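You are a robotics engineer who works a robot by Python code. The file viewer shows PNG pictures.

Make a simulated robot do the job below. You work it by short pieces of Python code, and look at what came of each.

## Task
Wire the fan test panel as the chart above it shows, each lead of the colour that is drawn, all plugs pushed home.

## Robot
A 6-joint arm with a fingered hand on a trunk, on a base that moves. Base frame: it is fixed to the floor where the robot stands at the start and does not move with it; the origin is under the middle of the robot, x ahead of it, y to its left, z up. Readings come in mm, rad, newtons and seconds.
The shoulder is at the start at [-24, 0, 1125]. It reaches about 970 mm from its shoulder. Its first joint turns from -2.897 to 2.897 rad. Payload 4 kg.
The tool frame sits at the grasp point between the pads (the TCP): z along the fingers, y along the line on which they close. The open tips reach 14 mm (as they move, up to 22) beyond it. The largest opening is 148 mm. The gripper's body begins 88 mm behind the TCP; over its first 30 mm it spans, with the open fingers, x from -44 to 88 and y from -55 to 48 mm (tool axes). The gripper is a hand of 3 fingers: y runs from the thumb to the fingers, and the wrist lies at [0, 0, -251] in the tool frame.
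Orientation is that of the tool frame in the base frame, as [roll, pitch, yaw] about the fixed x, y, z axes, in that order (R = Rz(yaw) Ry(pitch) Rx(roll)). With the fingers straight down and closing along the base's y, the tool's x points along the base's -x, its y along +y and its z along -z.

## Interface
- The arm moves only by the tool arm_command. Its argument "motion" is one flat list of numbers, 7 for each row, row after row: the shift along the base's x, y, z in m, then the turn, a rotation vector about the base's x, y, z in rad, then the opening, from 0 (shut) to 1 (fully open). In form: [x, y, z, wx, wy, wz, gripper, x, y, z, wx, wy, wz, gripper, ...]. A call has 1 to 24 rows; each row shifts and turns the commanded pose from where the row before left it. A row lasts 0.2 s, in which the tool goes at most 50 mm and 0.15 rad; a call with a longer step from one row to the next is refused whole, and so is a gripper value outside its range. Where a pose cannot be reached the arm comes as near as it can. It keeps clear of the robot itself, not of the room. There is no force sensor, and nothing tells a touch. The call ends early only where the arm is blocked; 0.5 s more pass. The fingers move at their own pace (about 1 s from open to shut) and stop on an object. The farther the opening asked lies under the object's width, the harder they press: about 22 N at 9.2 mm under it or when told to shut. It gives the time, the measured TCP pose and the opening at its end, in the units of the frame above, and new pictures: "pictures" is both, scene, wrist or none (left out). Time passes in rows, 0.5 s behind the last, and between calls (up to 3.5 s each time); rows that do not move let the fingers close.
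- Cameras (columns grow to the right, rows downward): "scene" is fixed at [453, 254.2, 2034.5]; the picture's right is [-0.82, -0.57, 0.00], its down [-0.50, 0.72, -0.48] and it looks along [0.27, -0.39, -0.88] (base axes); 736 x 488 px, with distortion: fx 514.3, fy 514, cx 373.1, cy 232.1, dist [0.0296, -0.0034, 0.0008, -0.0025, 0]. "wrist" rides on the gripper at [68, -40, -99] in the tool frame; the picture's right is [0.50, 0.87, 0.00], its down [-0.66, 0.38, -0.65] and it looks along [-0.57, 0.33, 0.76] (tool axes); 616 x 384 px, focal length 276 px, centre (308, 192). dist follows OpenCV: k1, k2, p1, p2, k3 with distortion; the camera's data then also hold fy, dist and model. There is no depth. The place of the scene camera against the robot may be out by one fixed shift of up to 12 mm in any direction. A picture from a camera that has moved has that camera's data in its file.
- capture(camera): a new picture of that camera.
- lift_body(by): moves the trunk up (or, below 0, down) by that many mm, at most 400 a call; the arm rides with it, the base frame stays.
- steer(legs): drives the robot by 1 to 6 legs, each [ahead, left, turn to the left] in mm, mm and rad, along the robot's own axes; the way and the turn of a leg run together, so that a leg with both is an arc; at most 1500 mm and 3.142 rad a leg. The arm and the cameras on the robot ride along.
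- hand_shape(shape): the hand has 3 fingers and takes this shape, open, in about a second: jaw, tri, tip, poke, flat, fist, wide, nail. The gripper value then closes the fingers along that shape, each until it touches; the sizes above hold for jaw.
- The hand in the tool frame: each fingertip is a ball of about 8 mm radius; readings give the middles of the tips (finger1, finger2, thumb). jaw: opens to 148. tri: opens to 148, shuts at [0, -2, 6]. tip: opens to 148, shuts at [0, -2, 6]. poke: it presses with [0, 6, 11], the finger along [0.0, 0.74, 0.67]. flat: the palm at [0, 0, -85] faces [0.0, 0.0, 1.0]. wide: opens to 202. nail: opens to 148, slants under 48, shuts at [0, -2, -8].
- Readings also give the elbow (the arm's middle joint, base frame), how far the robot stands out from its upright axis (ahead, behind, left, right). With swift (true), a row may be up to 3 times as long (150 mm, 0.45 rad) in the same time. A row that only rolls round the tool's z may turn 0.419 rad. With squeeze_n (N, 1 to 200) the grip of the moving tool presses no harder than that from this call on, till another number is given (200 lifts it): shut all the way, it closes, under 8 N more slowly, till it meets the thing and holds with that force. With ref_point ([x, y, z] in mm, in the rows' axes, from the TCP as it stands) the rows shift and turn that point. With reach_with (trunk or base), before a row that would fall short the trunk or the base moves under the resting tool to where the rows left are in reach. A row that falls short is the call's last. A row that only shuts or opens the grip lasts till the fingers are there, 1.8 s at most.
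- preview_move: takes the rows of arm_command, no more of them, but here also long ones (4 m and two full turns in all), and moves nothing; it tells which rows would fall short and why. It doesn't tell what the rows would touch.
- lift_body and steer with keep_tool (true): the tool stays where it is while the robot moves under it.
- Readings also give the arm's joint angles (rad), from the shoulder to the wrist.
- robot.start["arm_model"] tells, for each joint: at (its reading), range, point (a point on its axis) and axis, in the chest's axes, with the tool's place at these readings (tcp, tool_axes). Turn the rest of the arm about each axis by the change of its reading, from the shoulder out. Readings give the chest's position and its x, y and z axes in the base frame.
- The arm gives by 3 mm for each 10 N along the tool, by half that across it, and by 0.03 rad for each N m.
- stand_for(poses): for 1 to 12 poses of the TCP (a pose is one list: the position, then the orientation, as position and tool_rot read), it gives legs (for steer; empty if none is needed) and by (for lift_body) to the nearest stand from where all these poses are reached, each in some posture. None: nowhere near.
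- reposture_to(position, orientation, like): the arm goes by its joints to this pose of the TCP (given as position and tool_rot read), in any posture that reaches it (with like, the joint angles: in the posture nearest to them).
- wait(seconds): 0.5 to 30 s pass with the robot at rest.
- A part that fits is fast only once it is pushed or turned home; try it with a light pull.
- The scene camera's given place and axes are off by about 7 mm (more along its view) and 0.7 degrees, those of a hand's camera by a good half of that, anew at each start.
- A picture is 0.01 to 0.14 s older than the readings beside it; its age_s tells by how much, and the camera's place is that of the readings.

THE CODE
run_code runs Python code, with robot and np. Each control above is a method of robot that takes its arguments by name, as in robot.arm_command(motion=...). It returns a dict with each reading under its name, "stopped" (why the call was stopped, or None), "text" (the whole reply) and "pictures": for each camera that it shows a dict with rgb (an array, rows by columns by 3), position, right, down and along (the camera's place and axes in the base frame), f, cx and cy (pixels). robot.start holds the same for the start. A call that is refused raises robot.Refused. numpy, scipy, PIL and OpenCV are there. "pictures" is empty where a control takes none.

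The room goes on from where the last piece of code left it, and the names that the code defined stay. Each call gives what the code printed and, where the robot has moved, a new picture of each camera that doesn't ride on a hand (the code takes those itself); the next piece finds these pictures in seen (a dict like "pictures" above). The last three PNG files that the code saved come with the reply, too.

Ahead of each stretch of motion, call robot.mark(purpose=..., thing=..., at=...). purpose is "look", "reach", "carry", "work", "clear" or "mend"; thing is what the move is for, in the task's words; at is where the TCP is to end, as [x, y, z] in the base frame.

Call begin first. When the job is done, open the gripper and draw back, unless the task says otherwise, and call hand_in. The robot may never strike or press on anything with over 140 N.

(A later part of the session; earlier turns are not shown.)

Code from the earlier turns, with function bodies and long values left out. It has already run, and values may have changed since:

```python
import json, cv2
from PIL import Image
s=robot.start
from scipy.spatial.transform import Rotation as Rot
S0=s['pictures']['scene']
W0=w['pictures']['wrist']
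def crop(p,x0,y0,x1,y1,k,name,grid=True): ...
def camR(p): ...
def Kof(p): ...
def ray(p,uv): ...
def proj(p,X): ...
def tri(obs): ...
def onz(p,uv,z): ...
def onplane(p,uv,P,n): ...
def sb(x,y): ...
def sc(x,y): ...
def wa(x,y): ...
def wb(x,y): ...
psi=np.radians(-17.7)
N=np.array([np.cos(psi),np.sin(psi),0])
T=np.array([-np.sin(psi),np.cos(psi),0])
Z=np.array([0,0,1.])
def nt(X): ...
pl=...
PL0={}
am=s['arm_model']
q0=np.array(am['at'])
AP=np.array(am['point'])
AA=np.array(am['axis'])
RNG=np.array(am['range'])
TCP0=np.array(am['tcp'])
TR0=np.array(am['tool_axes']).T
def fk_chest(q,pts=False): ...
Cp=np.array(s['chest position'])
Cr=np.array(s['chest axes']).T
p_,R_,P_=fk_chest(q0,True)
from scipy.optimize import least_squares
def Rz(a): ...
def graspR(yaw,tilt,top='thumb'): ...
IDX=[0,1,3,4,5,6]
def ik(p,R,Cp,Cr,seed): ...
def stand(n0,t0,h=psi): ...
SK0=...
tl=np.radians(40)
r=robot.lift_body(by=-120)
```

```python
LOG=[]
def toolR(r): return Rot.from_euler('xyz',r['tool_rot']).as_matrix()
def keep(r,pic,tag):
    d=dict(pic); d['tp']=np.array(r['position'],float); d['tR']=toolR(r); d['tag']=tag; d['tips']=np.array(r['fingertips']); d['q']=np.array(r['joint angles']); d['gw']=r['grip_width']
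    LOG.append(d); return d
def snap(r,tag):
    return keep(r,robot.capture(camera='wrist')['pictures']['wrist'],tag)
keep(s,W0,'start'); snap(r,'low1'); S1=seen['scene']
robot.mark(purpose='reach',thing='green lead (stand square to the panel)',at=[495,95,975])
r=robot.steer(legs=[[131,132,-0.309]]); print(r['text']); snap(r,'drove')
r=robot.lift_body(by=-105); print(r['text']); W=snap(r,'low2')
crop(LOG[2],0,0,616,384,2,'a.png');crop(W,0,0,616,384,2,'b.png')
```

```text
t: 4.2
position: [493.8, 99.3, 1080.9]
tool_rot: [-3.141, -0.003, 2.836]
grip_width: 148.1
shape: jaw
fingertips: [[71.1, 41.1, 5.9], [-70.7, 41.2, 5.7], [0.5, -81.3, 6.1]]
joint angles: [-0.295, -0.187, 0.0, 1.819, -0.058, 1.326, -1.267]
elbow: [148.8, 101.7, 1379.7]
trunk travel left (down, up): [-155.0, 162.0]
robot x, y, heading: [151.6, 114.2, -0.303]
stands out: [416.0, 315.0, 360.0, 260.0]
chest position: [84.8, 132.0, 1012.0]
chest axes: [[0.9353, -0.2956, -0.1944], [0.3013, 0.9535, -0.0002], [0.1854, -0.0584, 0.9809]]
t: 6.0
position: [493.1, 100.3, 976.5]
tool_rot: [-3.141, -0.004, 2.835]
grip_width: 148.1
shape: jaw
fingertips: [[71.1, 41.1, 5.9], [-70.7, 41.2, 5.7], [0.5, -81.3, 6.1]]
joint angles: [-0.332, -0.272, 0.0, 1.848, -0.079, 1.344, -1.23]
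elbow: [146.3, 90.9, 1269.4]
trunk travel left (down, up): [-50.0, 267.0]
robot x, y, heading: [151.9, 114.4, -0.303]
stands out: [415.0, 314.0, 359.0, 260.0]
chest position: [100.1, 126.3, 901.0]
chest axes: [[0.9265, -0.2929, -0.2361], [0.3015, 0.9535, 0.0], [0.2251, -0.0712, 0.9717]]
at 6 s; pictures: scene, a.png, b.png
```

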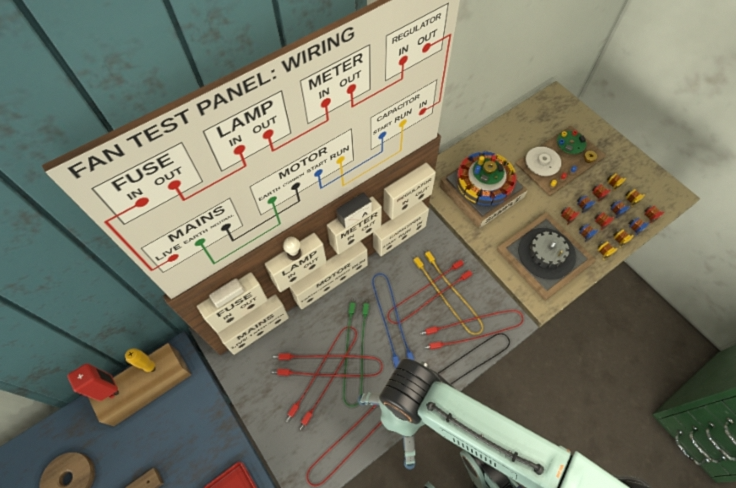

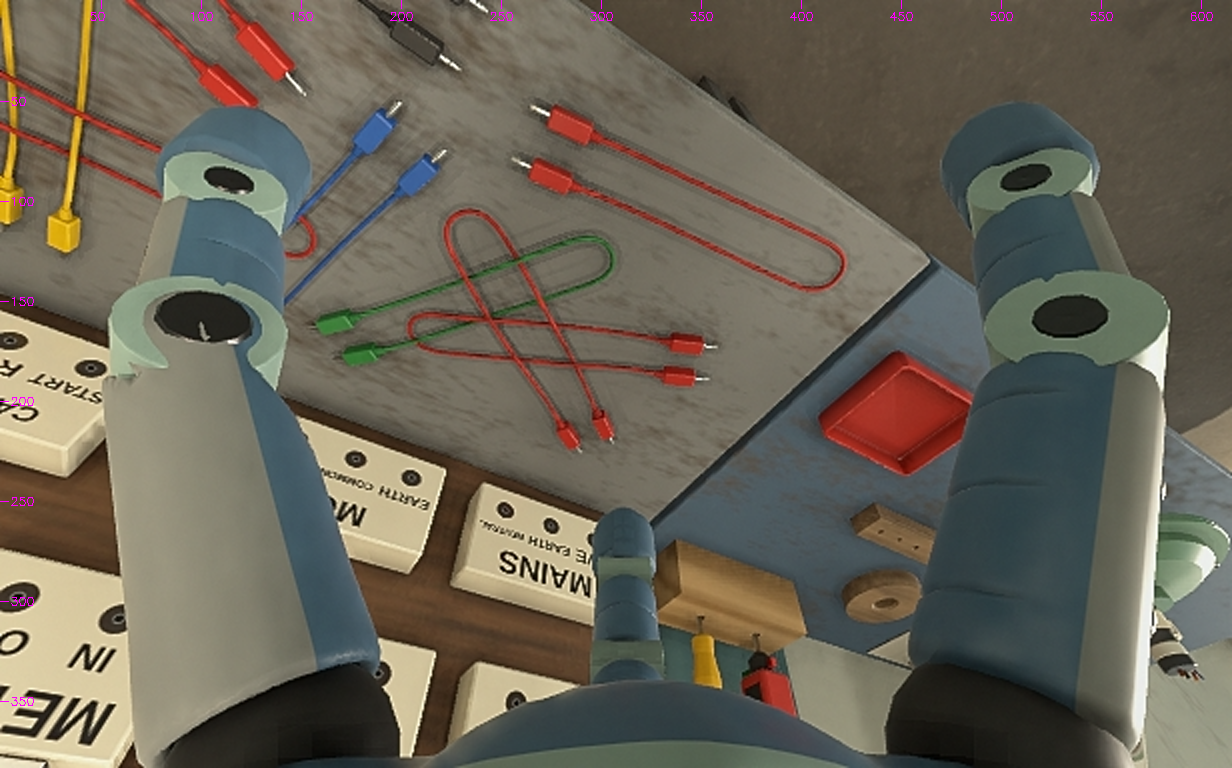

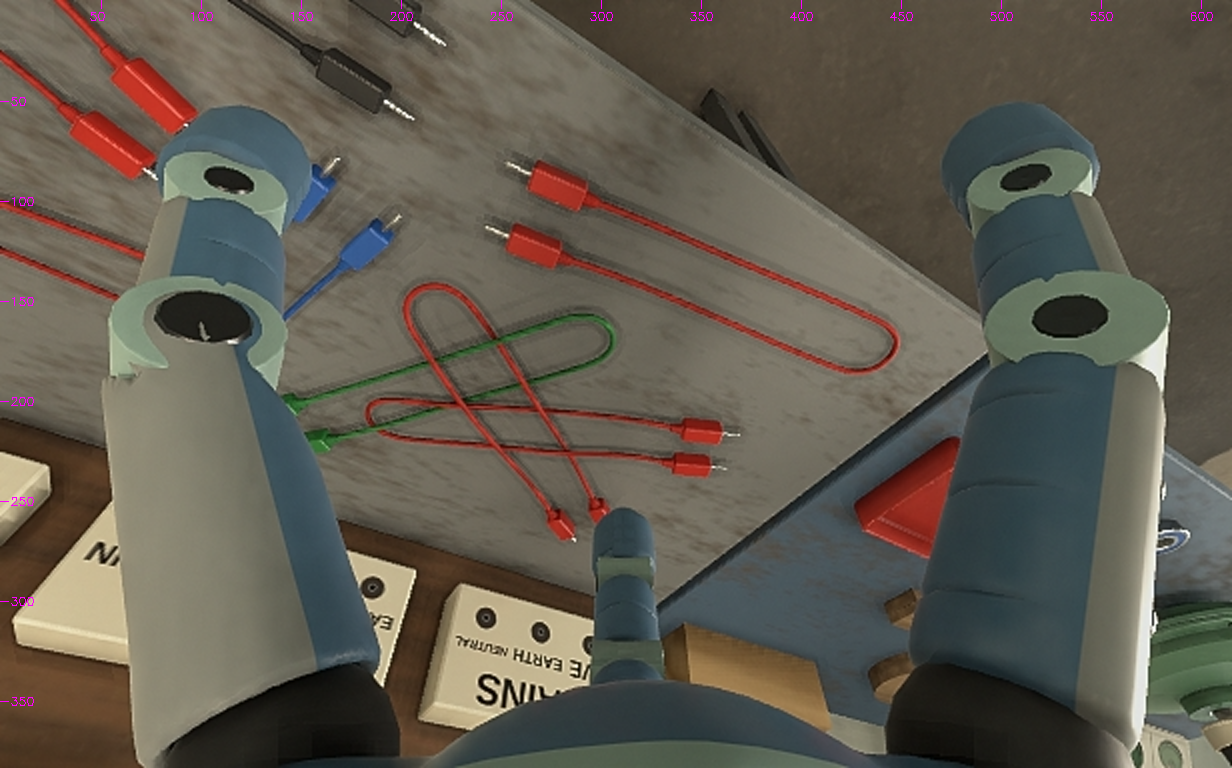

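```python
def chest(r): 
    R=np.array(r['chest axes']).T;U,_,Vt=np.linalg.svd(R);return np.array(r['chest position']),U@Vt
c,cr=chest(r)
tl=np.radians(38)
for top,j in [('thumb',-2.5),('f1',1),('f2',-1)]:
  print(top)
  for k,(t,z) in SK0.items():
    q,e=ik(783*N+t*T+z*Z,graspR(psi,tl,top),c,cr,[0,.5,0,1.5,0,.5,j]);print(' ',k,np.degrees(q[IDX]).round(),round(e,1))
  for k,(P,a) in PL0.items():
    if k[1]=='2':continue
    best=None
    for j6 in [-2,0,2]:
        q,e=ik(P,graspR(a,tl,top),c,cr,[0,.5,0,1.5,0,.8,j6])
        if q[5]<0: e+=5
        if best is None or e<best[1]-0.1: best=(q,e)
    print(' ',k,np.degrees(best[0][IDX]).round(),round(best[1],1))
crop(LOG[3],130,0,320,140,7,'a.png');crop(LOG[2],140,40,330,240,6,'b.png')
```

```text
thumb
  LIVE [ -29.   28.   72.  -38.   38. -129.] 0.0
  NEU [ -19.   22.   82.  -32.   30. -139.] 0.0
  MEARTH [ -10.   18.   88.  -19.   24. -156.] 0.0
  MRUN [   4.   17.   90.   -9.   20. -172.] 22.1
  CIN [  18.   23.   86.  -16.   15. -172.] 70.8
  FIN [ -29.   25.   52.  -27.   59. -146.] 0.0
  LOUT [  -5.   12.   70.   -6.   46. -172.] 0.6
  ROUT [  17.   16.   69.  -10.   39. -172.] 82.4
  g1 [-11.  24.  89. -53.  42. -89.] 0.0
  y1 [ 22.  22.  94.  38.  17. 138.] 0.0
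  b1 [  7.  34.  69.  12. 100.  15.] 0.0
  k1 [ 27.  11. 115.  44.  69.  39.] 0.0
  A1 [-30.  16. 106. -43.  72. -41.] 0.0
  B1 [-11.  33.  72.  35.  75.  62.] 0.0
  C1 [ -8.  26.  85.  45.  36. 102.] 0.0
  D1 [ 14.  33.  72. -40.  62. -79.] 0.0
  E1 [ 34.  20. 100.  49.  68.  51.] 0.0
f1
  LIVE [-29.  28.  72. -38.  38. 110.] 0.0
  NEU [-19.  22.  82. -32.  30. 101.] 0.0
  MEARTH [-10.  18.  88. -19.  24.  84.] 0.0
  MRUN [ 7. 18. 88. 14. 23. 43.] 0.0
  CIN [28. 27. 74. 38. 37. 10.] 0.0
  FIN [-29.  25.  52. -27.  59.  94.] 0.0
  LOUT [-5. 12. 70. -6. 46. 68.] 0.0
  ROUT [29. 24. 54. 26. 58. 26.] 0.0
  g1 [-11.  24.  89. -53.  42. 151.] 0.0
  y1 [22. 22. 94. 38. 17. 18.] 0.0
  b1 [   7.   34.   69.   12.  100. -105.] 0.0
  k1 [ 27.  11. 115.  44.  69. -81.] 0.0
  A1 [ -30.   16.  106.  -43.   72. -161.] 0.0
  B1 [-11.  33.  72.  35.  75. -58.] 0.0
  C1 [ -8.  26.  85.  45.  36. -18.] 0.0
  D1 [ 14.  33.  72. -40.  62. 161.] 0.0
  E1 [ 34.  20. 101.  49.  68. -69.] 0.0
f2
  LIVE [-29.  28.  72. -38.  38.  -9.] 0.0
  NEU [-19.  22.  82. -32.  30. -19.] 0.0
  MEARTH [-10.  18.  88. -19.  24. -36.] 0.0
  MRUN [  7.  18.  88.  14.  23. -77.] 0.0
  CIN [  28.   27.   74.   38.   37. -110.] 0.0
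  FIN [-30.  25.  52. -27.  59. -26.] 0.0
  LOUT [ -5.  12.  70.  -6.  46. -52.] 0.0
  ROUT [ 29.  24.  54.  26.  58. -94.] 0.0
  g1 [-11.  24.  89. -53.  42.  31.] 0.0
  y1 [  22.   22.   94.   38.   17. -102.] 0.0
  b1 [  7.  34.  69.  12. 100. 135.] 0.0
  k1 [ 27.  11. 115.  44.  69. 159.] 0.0
  A1 [-30.  16. 106. -43.  72.  79.] 0.0
  B1 [ -12.   34.   69.   33.   77. -172.] 14.2
  C1 [  -8.   26.   85.   45.   36. -138.] 0.0
  D1 [ 14.  33.  72. -40.  62.  41.] 0.0
  E1 [ 34.  20. 101.  49.  68. 171.] 0.0
at 6 s; pictures: a.png, b.png
```

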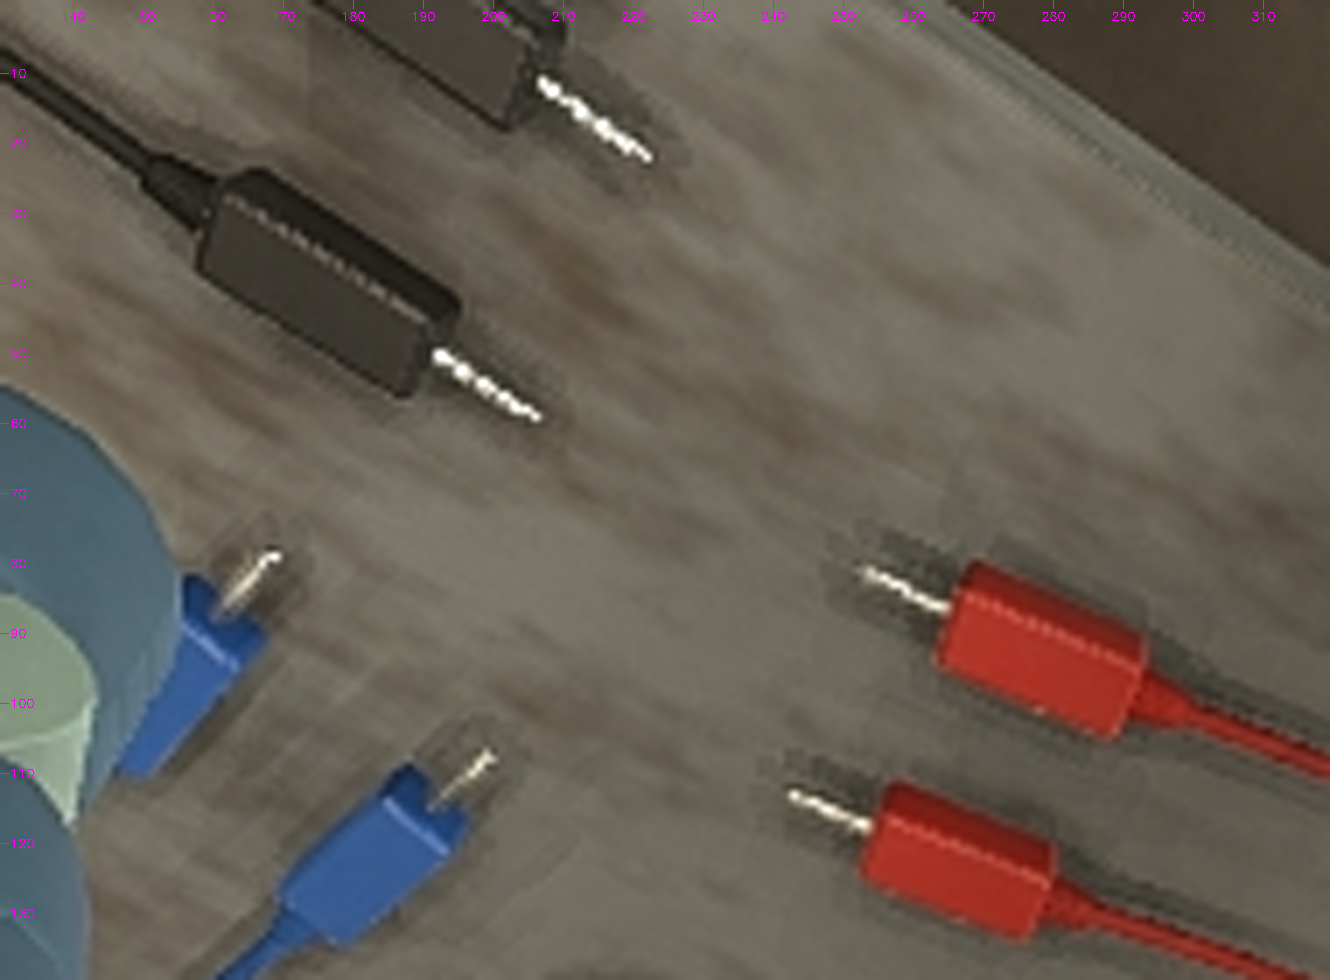

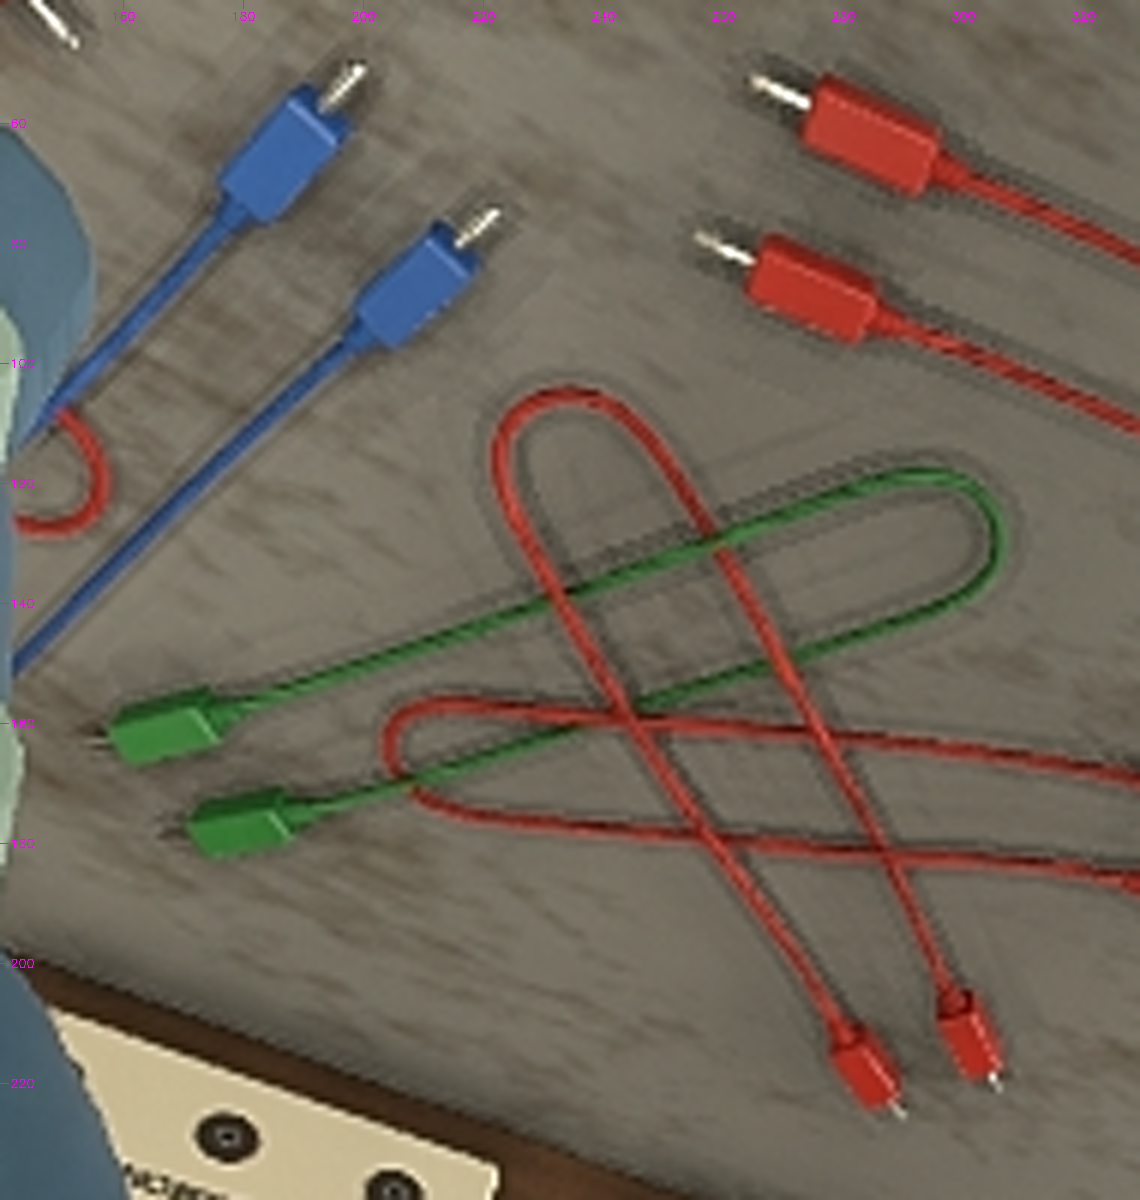

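```python
def cv(x0,y0,k): return lambda x,y:(x0+x/k-0.5,y0+y/k-0.5)
a3=cv(130,0,7);a2=cv(140,40,6)
P={'A2tip':[(LOG[3],a3(860,569)),(LOG[2],a2(751,79)),(W0,wa(961,433))],
'A1tip':[(LOG[3],a3(788,793)),(LOG[2],a2(696,235)),(W0,wa(918,485))],
'b1tip':[(LOG[3],a3(494,753)),(LOG[2],a2(498,211)),(W0,wa(828,446))],
'b2tip':[(LOG[3],a3(279,551)),(LOG[2],a2(364,64)),(W0,wa(780,377))],
'k1tip':[(LOG[3],a3(541,419)),(W0,wa(879,365))],
'A2c1':[(LOG[3],a3(934,660)),(LOG[2],a2(800,143))],'A2c2':[(LOG[3],a3(1110,742)),(LOG[2],a2(916,196))]}
for k,o in P.items():
    X,e=tri(o);print(k,X,nt(X),e)
for nm,pts in {'A2':[(860,569),(950,609),(934,660),(1110,742),(1141,668),(958,593),(978,560),(1145,634)],'k1':[(541,419),(433,353),(408,400),(195,268),(228,196),(432,322)]}.items():
    print(nm)
    for i,uv in enumerate(pts): print(uv,nt(onz(LOG[3],a3(*uv),800 if (i<2) else 807)))
```

```text
A2tip [519.4  49.7 803.9] [479.7 205.3 803.9] [1.2, 0.8, 0.5]
A1tip [554.2  41.6 804.3] [515.4 208.1 804.3] [1.5, 0.9, 1.0]
b1tip [561.9  -3.4 795.1] [536.3 167.6 795.1] [1.1, 0.8, 0.8]
b2tip [536.2 -30.9 799.7] [520.2 133.6 799.7] [1.7, 0.8, 1.9]
k1tip [510.7   5.7 797.4] [484.8 160.7 797.4] [0.5, 0.5]
A2c1 [533.1  60.7 793.9] [489.4 219.9 793.9] [0.6, 0.6]
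A2c2 [534.4  87.7 807. ] [482.4 246.  807. ] [0.9, 0.9]
A2
(860, 569) [480.1 205.9 800. ]
(950, 609) [478.9 219.1 800. ]
(934, 660) [483.9 219.8 807. ]
(1110, 742) [482.1 246.8 807. ]
(1141, 668) [470.2 245.6 807. ]
(958, 593) [473.6 218.8 807. ]
(978, 560) [468.2 219.3 807. ]
(1145, 634) [465.7 243.8 807. ]
k1
(541, 419) [483.3 161.4 800. ]
(433, 353) [482.4 146.8 800. ]
(408, 400) [486.8 146.9 807. ]
(195, 268) [484.8 120.1 807. ]
(228, 196) [474.6 122.  807. ]
(432, 322) [476.1 147.2 807. ]
at 6 s; pictures: none, as the robot has not moved
```

```python
ST={'r':r,'g':1.0}
def cur(): return np.array(ST['r']['position'],float),toolR(ST['r'])
def GR(yaw,tilt,top='f1'): return graspR(psi+np.radians(yaw),np.radians(tilt),top)
def Wp(n,t,z): return n*N+t*T+z*Z
def rows_from(poses,p0=None,R0=None):
    if p0 is None: p0,R0=cur()
    m=[]
    for p,R,g in poses:
        m+=list((p-p0)/1000)+list(Rot.from_matrix(R@R0.T).as_rotvec())+[float(g)]
        p0,R0=p,R
    return [float(x) for x in m]
def send(m,**kw):
    for i in range(0,len(m),7*24):
        r=robot.arm_command(motion=m[i:i+7*24],**kw); ST['r']=r; ST['g']=m[min(len(m),i+7*24)-1]
        if r['stopped']: print('STOPPED',r['stopped']); break
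    return r
def show(r=None):
    r=r or ST['r']; print('t',r['t'],'ntz',nt(np.array(r['position'])),'gw',r['grip_width'],'tips',r['fingertips'],'q',np.degrees(np.array(r['joint angles'])[IDX]).round())
p0,R0=cur()
n=22;poses=[]
for i in range(1,n+1):
    a=i/n; b=np.clip((a-0.15)/0.85,0,1); b=b*b*(3-2*b)
    poses.append((p0+(Wp(650,195,905)-p0)*b,GR(150+(-12-150)*a,38*b),1+(0.2-1)*min(1,a*1.5)))
m=rows_from(poses);M=np.array(m).reshape(-1,7);print(np.linalg.norm(M[:,:3],axis=1).max(),np.linalg.norm(M[:,3:6],axis=1).max())
print(robot.preview_move(motion=m)['text'])
robot.mark(purpose='reach',thing='green lead, first plug',at=list(Wp(650,195,905)))
r=send(m);show();W=snap(r,'app1');crop(W,0,0,616,384,2,'a.png')
crop(robot.capture(camera='scene')['pictures']['scene'],270,250,470,450,5,'b.png')
```

```text
0.018281676788411715 0.13905683754261314
every row is in reach
fingertips at the last pose, as now bent (base frame): [[738.0, -47.0, 950.0], [619.0, -61.0, 874.0], [689.0, 62.0, 874.0]]
t 10.9 ntz [650.9 193.8 904.6] gw 29.2 tips [[20.1, 10.6, 6.2], [-19.4, 10.7, 5.8], [0.1, -22.7, 5.6]] q [-12.  -3. 111. -38.  27. 112.]
at 11 s; pictures: scene, a.png, b.png
```

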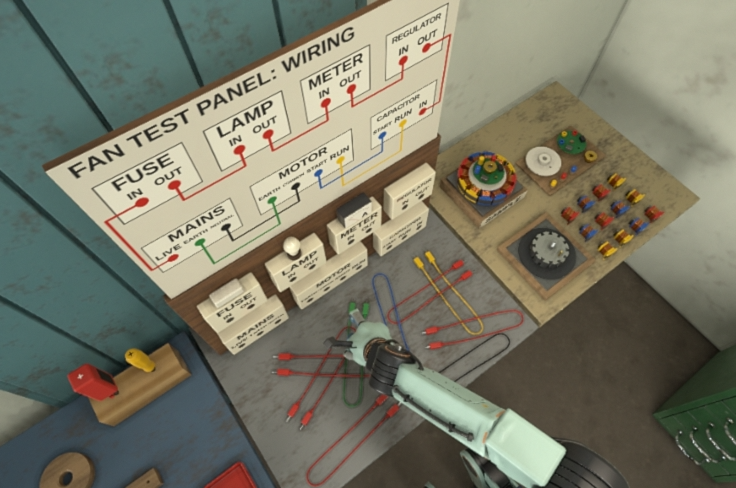

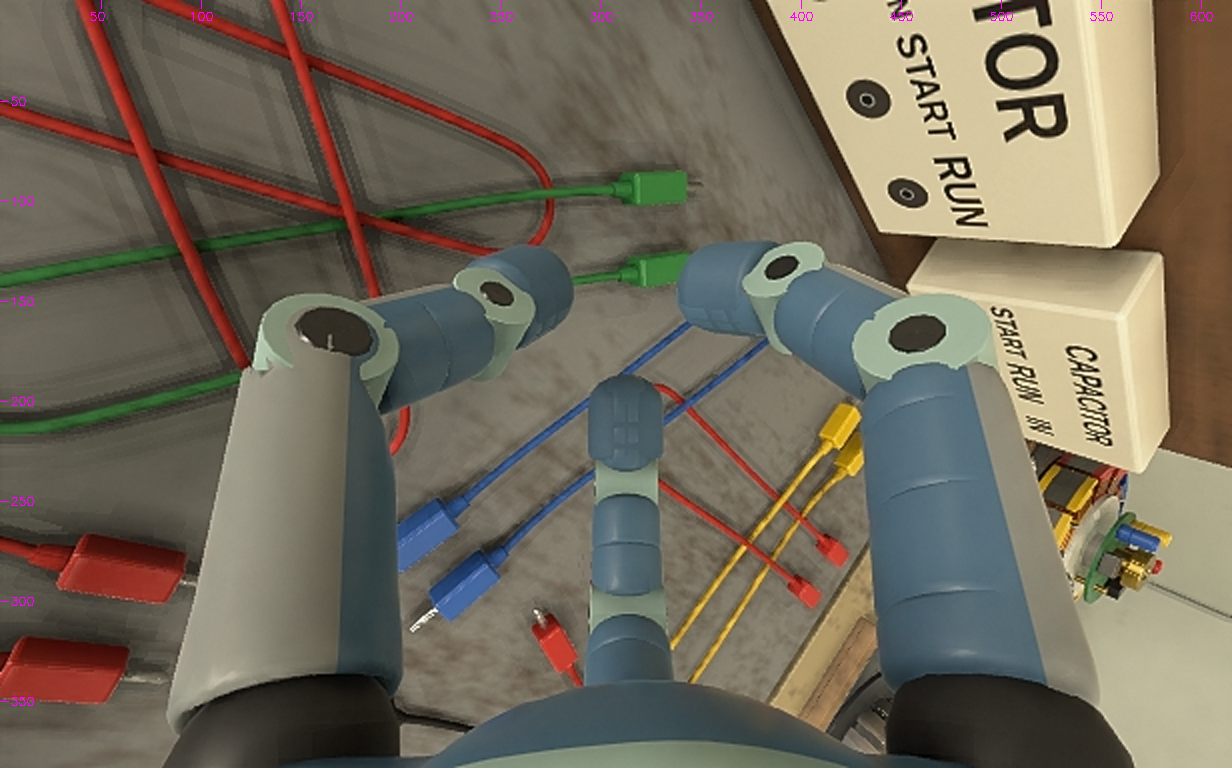

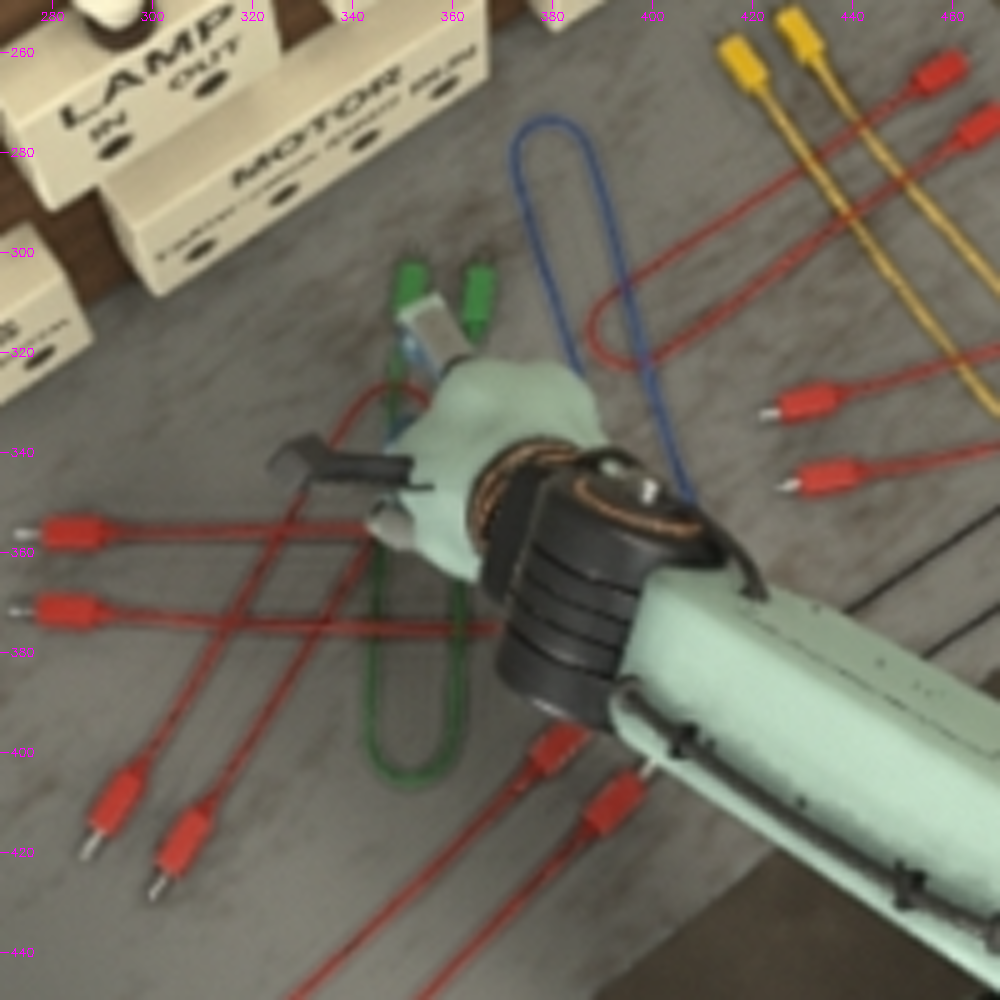

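```python
def toolcam(W):
    d=dict(W);R=W['tR'];d['position']=R.T@(np.array(W['position'])-W['tp'])
    for k in ['right','down','along']: d[k]=R.T@np.array(W[k])
    return d
for L in LOG:
    tc=toolcam(L);np.set_printoptions(precision=3);print(tc['position'],tc['right'],tc['down'],tc['along']);np.set_printoptions(precision=1)
tc=toolcam(W);print(proj(tc,W['tips']))
im=cv2.resize(W['rgb'],None,fx=4,fy=4,interpolation=cv2.INTER_CUBIC)
for t_ in W['tips']:
    uv=proj(tc,t_);dd=(t_-tc['position'])@tc['along'];cv2.circle(im,tuple(((uv+0.5)*4).astype(int)),int(8*276/dd*4),(255,255,0),1)
Image.fromarray(im[400:1400,400:2100]).save('a.png')
h=cv(0,0,2)
for nm,pts in {'thumbDIP':(496,293),'thumbPIP':(335,332)}.items():
    for off in [7,9,11]: print(nm,off,onplane(tc,h(*pts),np.array([off,0,0]),np.array([1.,0,0])))
nn=np.array([0.5,-0.866,0]);rad=np.array([.866,.5,0])
for nm,pts in {'f1DIP':(781,267),'f1PIP':(917,333)}.items():
    for off in [7,9,11]:
        X=onplane(tc,h(*pts),nn*off,nn);print(nm,off,X@rad,X[2])
tc0=toolcam(LOG[0])
for nm,pts in {'thumbDIP':(229,179),'thumbPIP':(203,316)}.items():
    for off in [7,9,11]: print(nm,off,onplane(tc0,h(*pts),np.array([off,0,0]),np.array([1.,0,0])))
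```

```text
[ 68.383 -41.286 -99.266] [ 0.5    0.866 -0.   ] [-0.654  0.377 -0.656] [-0.568  0.328  0.755]
[ 68.733 -40.868 -99.202] [ 0.501  0.865 -0.001] [-0.655  0.379 -0.654] [-0.565  0.328  0.757]
[ 67.865 -39.829 -99.973] [ 0.499  0.866 -0.   ] [-0.656  0.378 -0.653] [-0.566  0.326  0.757]
[  68.208  -39.671 -100.204] [0.5   0.866 0.   ] [-0.654  0.378 -0.655] [-0.567  0.327  0.756]
[ 69.373 -38.808 -99.7  ] [0.501 0.865 0.002] [-0.656  0.381 -0.652] [-0.565  0.326  0.758]
[[348.6 152.1]
 [305.3 207.6]
 [262.2 153.9]]
thumbDIP 7 [  7.  -30.8  -4.1]
thumbDIP 9 [  9.  -31.1  -7.2]
thumbDIP 11 [ 11.  -31.3 -10.3]
thumbPIP 7 [  7.  -51.4 -32.2]
thumbPIP 9 [  9.  -51.  -34.4]
thumbPIP 11 [ 11.  -50.6 -36.6]
f1DIP 7 41.90943119113802 -3.4946716720081383
f1DIP 9 41.869083624666544 -6.633665469215998
f1DIP 11 41.82873605819508 -9.772659266423872
f1PIP 7 54.92575419468439 -34.69164732734066
f1PIP 9 54.46070768240701 -36.812740549282964
f1PIP 11 53.99566117012963 -38.93383377122525
thumbDIP 7 [  7.  -79.6  -8.4]
thumbDIP 9 [  9.  -78.3 -11.4]
thumbDIP 11 [ 11.  -77.1 -14.3]
thumbPIP 7 [  7.  -67.5 -39.6]
thumbPIP 9 [  9.  -66.7 -41.6]
thumbPIP 11 [ 11.  -65.8 -43.5]
at 11 s; pictures: a.png
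```

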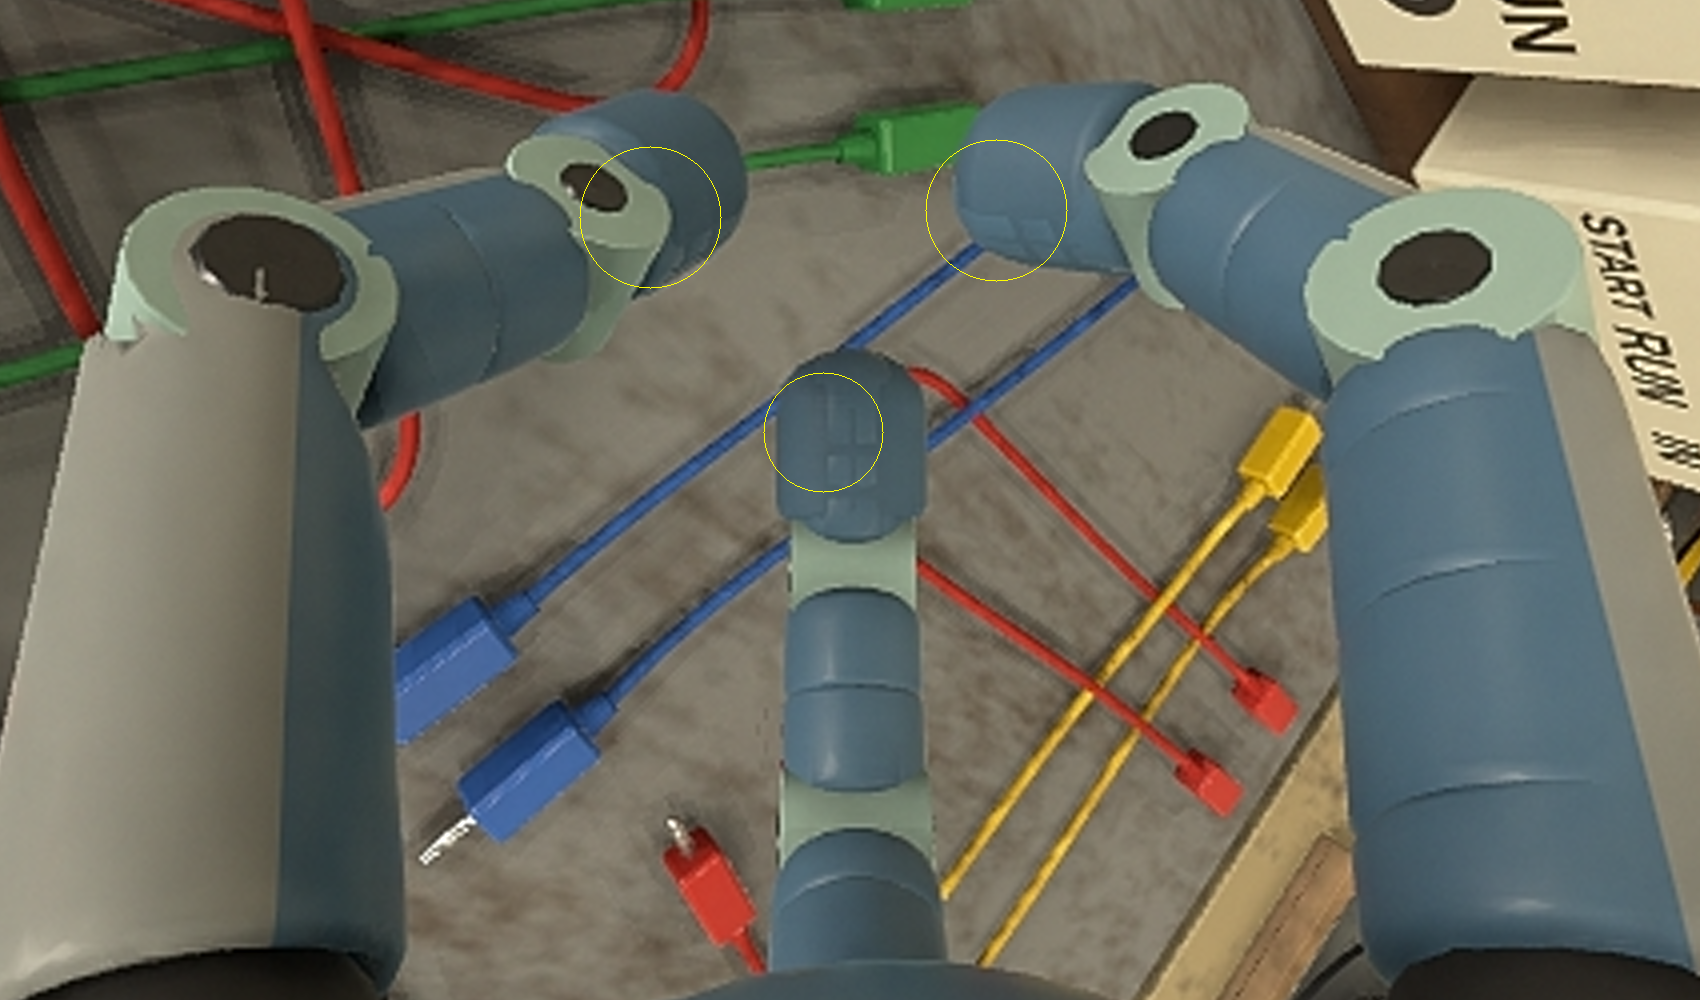

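```python
bx,by,bh=r['robot x, y, heading']; print(bx,by,bh)
def chest_at(x,z,pit,dn=0): 
    return np.array([bx,by,0])+dn*N+Rz(bh)@np.array([x,0,z]),Rz(bh)@Rot.from_euler('y',pit,degrees=True).as_matrix()
SK0={'LIVE':(420,858),'NEU':(325,858),'MEARTH':(235,858),'MSTART':(139,858),'MRUN':(91,858),'CIN':(-107,858),'FIN':(408,1018),'LOUT':(195,1018),'METIN':(105,1018),'ROUT':(-95,1018)}
for nm,(c,cr),sg in [('low',chest_at(-53,901,13.6),1),('high',chest_at(-54,1129,7.6),-1),('top',chest_at(-40,1168,5.6),-1)]:
  print(nm)
  for k,(t,z) in SK0.items():
    q,e=ik(Wp(783,t,z+8),GR(0,50),c,cr,[0,.5,0,1.5,0,.5*sg,1]);print(' ',k,np.degrees(q[IDX]).round(),round(e,1))
  for k,(P,a) in PL0.items():
    if k[1]=='2' and k!='b2':continue
    best=None
    for j4 in [-1.8,0,1.8]:
      for j6 in [-1.5,1.5]:
        q,e=ik(P+15*Z,graspR(a,np.radians(50),'f1'),c,cr,[0,.5,0,1.5,j4,.8*sg,j6])
        if q[5]*sg<0: e+=5
        if best is None or e<best[1]-0.1: best=(q,e)
    print(' ',k,np.degrees(best[0][IDX]).round(),round(best[1],1))
```

```text
152.0 114.4 -0.303
low
  LIVE [-30.  25.  84. -69.  29. 141.] 0.0
  NEU [-20.  19.  94. -73.  19. 141.] 0.0
  MEARTH [ -9.  15.  98. -70.   9. 134.] 0.0
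  MSTART [  2.  14. 100.  37.   3.  22.] 0.0
  MRUN [  8.  15.  99.  68.   8. -11.] 0.0
  CIN [ 30.  25.  85.  70.  28. -21.] 0.0
  FIN [-31.  17.  69. -43.  42. 110.] 0.0
  LOUT [ -5.   6.  84. -11.  26.  72.] 0.0
  METIN [ 7.  6. 84. 14. 27. 45.] 0.0
  ROUT [31. 17. 70. 43. 42. 10.] 0.0
  g1 [-14.  23.  96. -75.  44. 172.] 0.5
  y1 [ 23.  20. 103. 113.  13. -56.] 0.0
  b1 [   8.   42.   57.   15.  115. -104.] 2.0
  b2 [  12.   41.   59.   13.  115. -108.] 0.2
  k1 [ 32.  16. 112.  49.  80. -87.] 0.0
  A1 [ -33.   20.  104.  -50.   82. -156.] 0.0
  B1 [ -7.  36.  70.  46.  83. -63.] 0.0
  C1 [ -4.  24.  93.  73.  36. -46.] 0.0
  D1 [ 11.  34.  74. -54.  65. 171.] 0.0
  E1 [ 39.  23.  99.  58.  77. -76.] 0.0
high
  LIVE [-27.  52.  86.  63. -26.  15.] 0.0
  NEU [-18.  48.  95.  40. -24.  33.] 0.0
  MEARTH [ -9.  46. 100.  18. -24.  48.] 0.0
  MSTART [  2.  45. 102.  -4. -24.  62.] 0.0
  MRUN [  7.  45. 101. -15. -24.  70.] 0.0
  CIN [ 27.  52.  86. -62. -26. 104.] 0.0
  FIN [-27.  35.  89.  95. -23. -20.] 0.0
  LOUT [ -4.  27. 102.  30.  -8.  33.] 0.0
  METIN [  6.  27. 102. -37.  -8.  94.] 0.0
  ROUT [ 27.  34.  89. -95. -23. 140.] 0.0
  g1 [-13.  55.  92.  80. -41.  25.] 0.0
  y1 [ 21.  53.  99. -19. -30.  72.] 0.0
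  b1 [   8.   71.   51.   13.   99. -108.] 5.0
  b2 [  11.   70.   54.   11.   98. -111.] 5.0
  k1 [  29.   50.  108. -124.  -61.   74.] 0.0
  A1 [-30.  53. 100. 125. -64.  41.] 0.0
  B1 [  -6.   65.   65. -131.  -72.  103.] 0.0
  C1 [ -4.  56.  89. -77. -36.  97.] 0.0
  D1 [ 10.  63.  70. 116. -57.  11.] 0.0
  E1 [  35.   55.   95. -116.  -62.   85.] 0.0
top
  LIVE [-27.  57.  87.  55. -28.  25.] 0.0
  NEU [-18.  54.  96.  34. -28.  40.] 0.0
  MEARTH [ -9.  52. 101.  15. -29.  52.] 0.0
  MSTART [  2.  51. 103.  -3. -29.  62.] 0.0
  MRUN [  8.  52. 102. -12. -29.  67.] 0.0
  CIN [ 28.  57.  87. -55. -28.  95.] 0.0
  FIN [-27.  39.  93.  81. -23.  -4.] 0.0
  LOUT [ -4.  31. 106.  16. -14.  47.] 0.0
  METIN [  6.  31. 106. -21. -14.  77.] 0.0
  ROUT [ 28.  38.  93. -81. -22. 124.] 0.0
  g1 [-13.  61.  92.  76. -42.  32.] 0.0
  y1 [ 22.  59.  99. -17. -34.  69.] 0.0
  b1 [   8.   76.   52.   13.   95. -109.] 5.0
  b2 [  11.   75.   55.   11.   94. -111.] 5.0
  k1 [  30.   57.  107. -123.  -58.   69.] 0.0
  A1 [-31.  59. 100. 124. -61.  45.] 0.0
  B1 [  -6.   70.   66. -129.  -69.   99.] 0.0
  C1 [ -4.  62.  89. -71. -37.  89.] 0.0
  D1 [ 11.  68.  71. 113. -55.  15.] 0.0
  E1 [  36.   61.   95. -115.  -60.   81.] 0.0
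at 11 s; pictures: none, as the robot has not moved
```

```python
def plug_edges(F,u,up,L=27,w=12.5,pin=14.5):
    # F: centre of the body's front face; u: pin direction
    v=np.cross(up,u);E=[]
    c=[[F-u*l+v*a*w/2+up*b*w/2 for a,b in[(1,1),(1,-1),(-1,-1),(-1,1)]] for l in(0,L)]
    for i in range(4): E+=[(c[0][i],c[0][(i+1)%4]),(c[1][i],c[1][(i+1)%4]),(c[0][i],c[1][i])]
    E.append((F,F+u*pin));return E
def draw(im,cam,E,k,x0=0,y0=0,col=(0,255,255)):
    for a,b in E:
        A,B=[((proj(cam,x)-[x0,y0]+0.5)*k*16).astype(int) for x in(a,b)];cv2.line(im,tuple(A),tuple(B),col,1,cv2.LINE_AA,4)
im=cv2.resize(W['rgb'],None,fx=4,fy=4,interpolation=cv2.INTER_CUBIC)
tcs=dict(tc);tcs['cx']=308+7;tcs['cy']=192-4
for tilt,col in[(50,(0,255,255))]:
    R=graspR(0,np.radians(tilt),'f1');u=R.T@[1,0,0];up=R.T@Z
    pin=np.array([-.866,-.5,0])*8.35+[0,0,6]
    F=pin+u*22-up*2.5
    draw(im,tcs,plug_edges(F,u,up),4,col=col)
    for d in (20,30,50):
        cv2.circle(im,tuple(((proj(tcs,F+u*d)+.5)*4).astype(int)),10,(255,0,255),1)
Image.fromarray(im[100:1100,400:2100]).save('a.png')
```

```text
at 11 s; pictures: a.png
```

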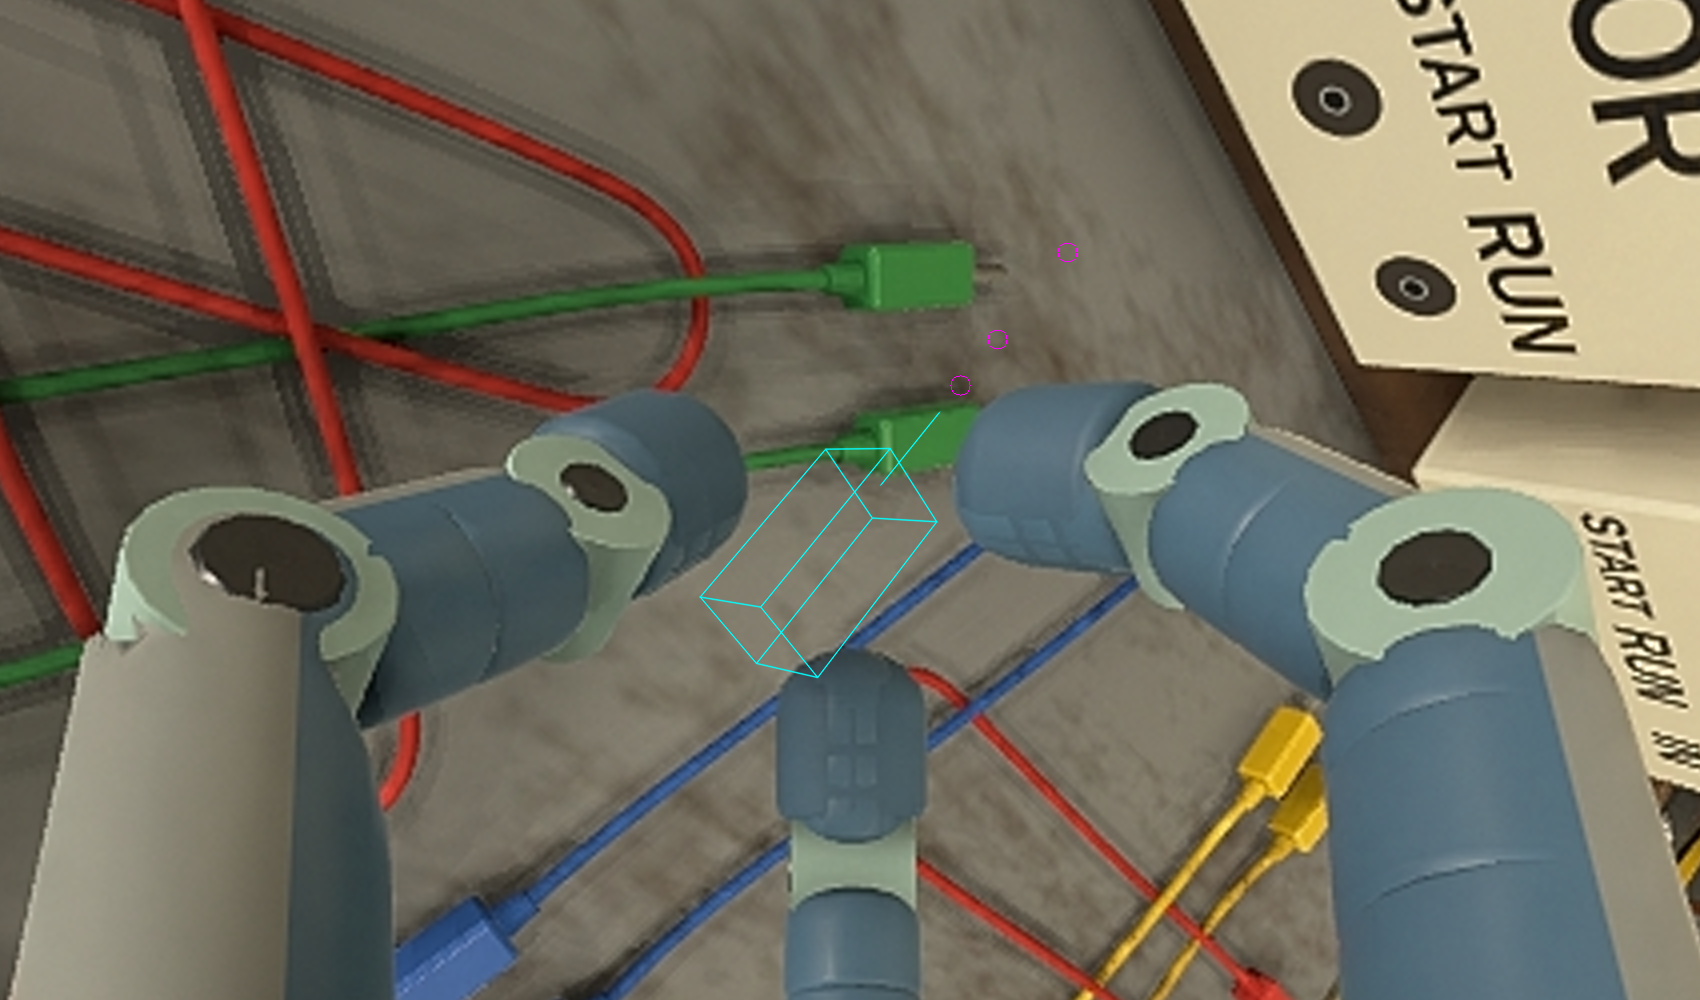

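```python
robot.mark(purpose='reach',thing='green lead (trunk to working height)',at=list(Wp(650,195,1150)))
r=robot.lift_body(by=250);ST['r']=r;print(r['text']);W=snap(r,'high');crop(W,0,0,616,384,2,'a.png')
```

```text
t: 14.5
position: [677.6, -12.0, 1153.4]
tool_rot: [2.77, -0.562, 0.111]
grip_width: 29.2
shape: jaw
fingertips: [[20.1, 10.6, 6.2], [-19.4, 10.7, 5.8], [0.1, -22.7, 5.6]]
joint angles: [-0.187, 0.089, 0.0, 1.976, -0.649, 0.433, 1.962]
elbow: [238.5, 98.4, 1514.8]
trunk travel left (down, up): [-300.0, 17.0]
robot x, y, heading: [151.7, 114.5, -0.303]
stands out: [580.0, 260.0, 359.0, 260.0]
chest position: [102.7, 125.9, 1155.5]
chest axes: [[0.9488, -0.2999, -0.0996], [0.3014, 0.9535, 0.0], [0.0949, -0.03, 0.995]]
at 15 s; pictures: scene, a.png
```

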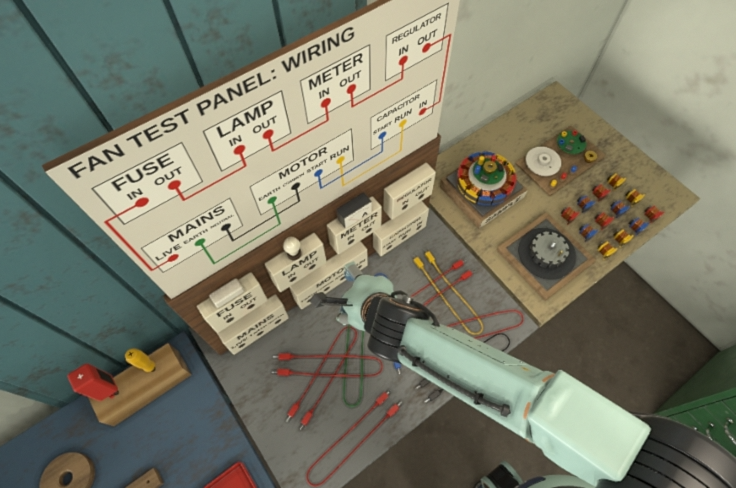

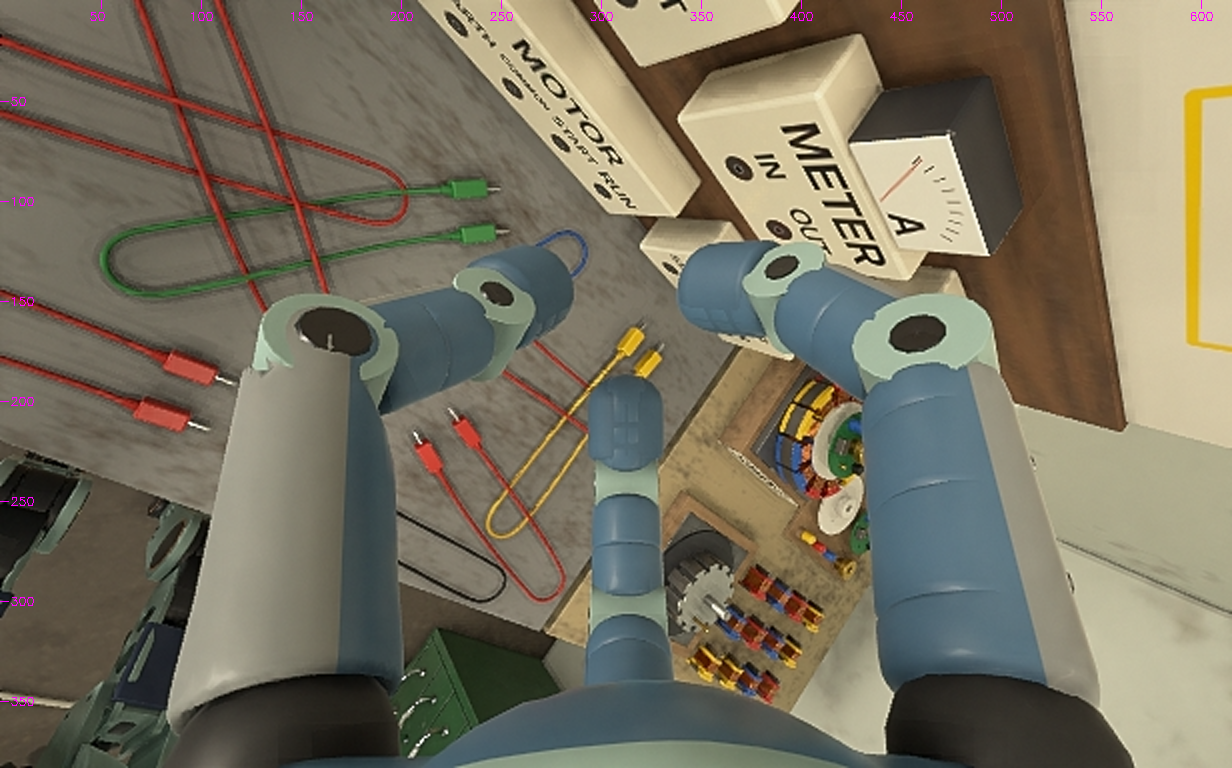

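```python
NAMES=['LIVE','EARTH','NEU','MEARTH','MCOM','MSTART','MRUN','CSTART','CRUN','CIN','FIN','FOUT','LIN','LOUT','METIN','METOUT','RIN','ROUT']
spx=dict(zip(NAMES,[sb(311,1174),sb(421,1101),sb(526,1031),sb(720,901),sb(820,835),sb(917,769),sb(1012,707),sb(1195,584),sb(1285,523),sb(1373,464),sb(239,1020),sb(365,941),sb(617,777),sb(733,702),sb(966,550),sb(1071,483),sb(1289,342),sb(1386,277)]))
for k in NAMES: print(k,nt(onplane(S0,spx[k],803*N,N)))
def disc(cam,uv,rad=8.0,nrm=None,P=None,ret=False):
    # rectify round uv on the panel plane and take the centroid of the dark disc
    X=onplane(cam,uv,803*N if P is None else P,N)
    for it in range(3):
        g=np.arange(-12,12.01,0.25);tt,zz=np.meshgrid(g,g)
        G=X+tt[...,None]*T+zz[...,None]*Z
        q=proj(cam,G.reshape(-1,3)).reshape(len(g),len(g),2).astype(np.float32)
        im=cv2.remap(cam['rgb'].astype(np.float32).mean(2),q[...,0],q[...,1],cv2.INTER_LINEAR,borderValue=255)
        rr=np.hypot(tt,zz);bg=np.median(im[(rr>10.5)&(rr<12)]);fg=np.median(im[(rr>4)&(rr<6)])
        wg=np.clip((bg-im)/(bg-fg),0,1);wg=np.clip((wg-0.2)/0.6,0,1);wg[rr<4.5]=1;wg[rr>10.2]=0
        X=X+T*(wg*tt).sum()/wg.sum()+Z*(wg*zz).sum()/wg.sum()
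    R_=np.sqrt(wg.sum()/16/np.pi)
    return proj(cam,X),R_,im
h=cv(0,0,2)
man={0:{'LIVE':wb(1128,778),'EARTH':wb(1052,735),'NEU':wb(970,689),'FIN':wb(1020,1073),'MEARTH':wb(800,592),'METIN':wb(229,744),'METOUT':wb(51,669),'CSTART':wb(201,251),'CRUN':wb(45,162)},
2:{'NEU':h(505,510),'EARTH':h(551,525),'MEARTH':h(411,478),'MCOM':h(355,459),'CSTART':h(90,368)},
3:{'NEU':h(486,617),'EARTH':h(540,632),'MEARTH':h(372,587)},
4:{'MSTART':h(868,99),'MRUN':h(907,193)},
5:{'MEARTH':h(457,24),'MCOM':h(513,88),'MSTART':h(561,143),'MRUN':h(603,191),'METIN':h(739,168)}}
OBS=[];tiles=[]
for i,d in man.items():
    for k,uv in d.items():
        u2,R_,im=disc(LOG[i],uv);OBS.append((i,k,u2));tiles.append(im);print(i,k,u2-np.array(uv),round(R_,2))
for k in NAMES:
    u2,R_,im=disc(S0,spx[k]);OBS.append(('S',k,np.array(spx[k])))
while len(tiles)%8:tiles.append(tiles[0]*0)
Image.fromarray(np.vstack([np.hstack(tiles[i:i+8]) for i in range(0,len(tiles),8)]).astype(np.uint8)).save('a.png')
```

```text
LIVE [803.  415.8 872.2]
EARTH [803.  367.9 869.8]
NEU [803.  320.7 867.8]
MEARTH [803.  229.9 864.5]
MCOM [803.  181.4 861.8]
MSTART [803.  132.9 861. ]
MRUN [803.   84.2 857.7]
CSTART [803.  -13.2 854.6]
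CRUN [803.  -62.8 853.5]
CIN [ 803.  -112.6  851.8]
FIN [ 803.   403.3 1029.4]
FOUT [ 803.   355.2 1026. ]
LIN [ 803.   253.1 1023.4]
LOUT [ 803.   203.9 1021.7]
METIN [ 803.   100.3 1019.2]
METOUT [ 803.    51.6 1016.8]
RIN [ 803.   -54.1 1013.2]
ROUT [ 803.  -103.  1013.3]
0 LIVE [0.3 0.3] 8.37
0 EARTH [0.1 0.2] 8.39
0 NEU [0.1 0.1] 8.38
0 FIN [0.  0.4] 8.4
0 MEARTH [0.  0.1] 8.67
0 METIN [0.1 0.3] 8.72
0 METOUT [-0.   0.4] 8.72
0 CSTART [0.1 0.3] 8.67
0 CRUN [0.2 0.3] 8.74
2 NEU [0.3 0.1] 8.58
2 EARTH [0.2 0.5] 8.58
2 MEARTH [0.2 0.1] 8.68
2 MCOM [0.5 0.1] 8.72
2 CSTART [0.6 0.3] 8.92
3 NEU [0.1 0.5] 8.64
3 EARTH [0.4 0.2] 8.63
3 MEARTH [0.  0.5] 8.89
4 MSTART [0.  0.3] 9.22
4 MRUN [0.2 0.3] 9.32
5 MEARTH [-0.2  0.3] 8.92
5 MCOM [-0.1  0.4] 9.12
5 MSTART [-0.1  0.3] 9.07
5 MRUN [-0.1  0.1] 9.06
5 METIN [0.  0.4] 9.32
at 15 s; pictures: a.png
```

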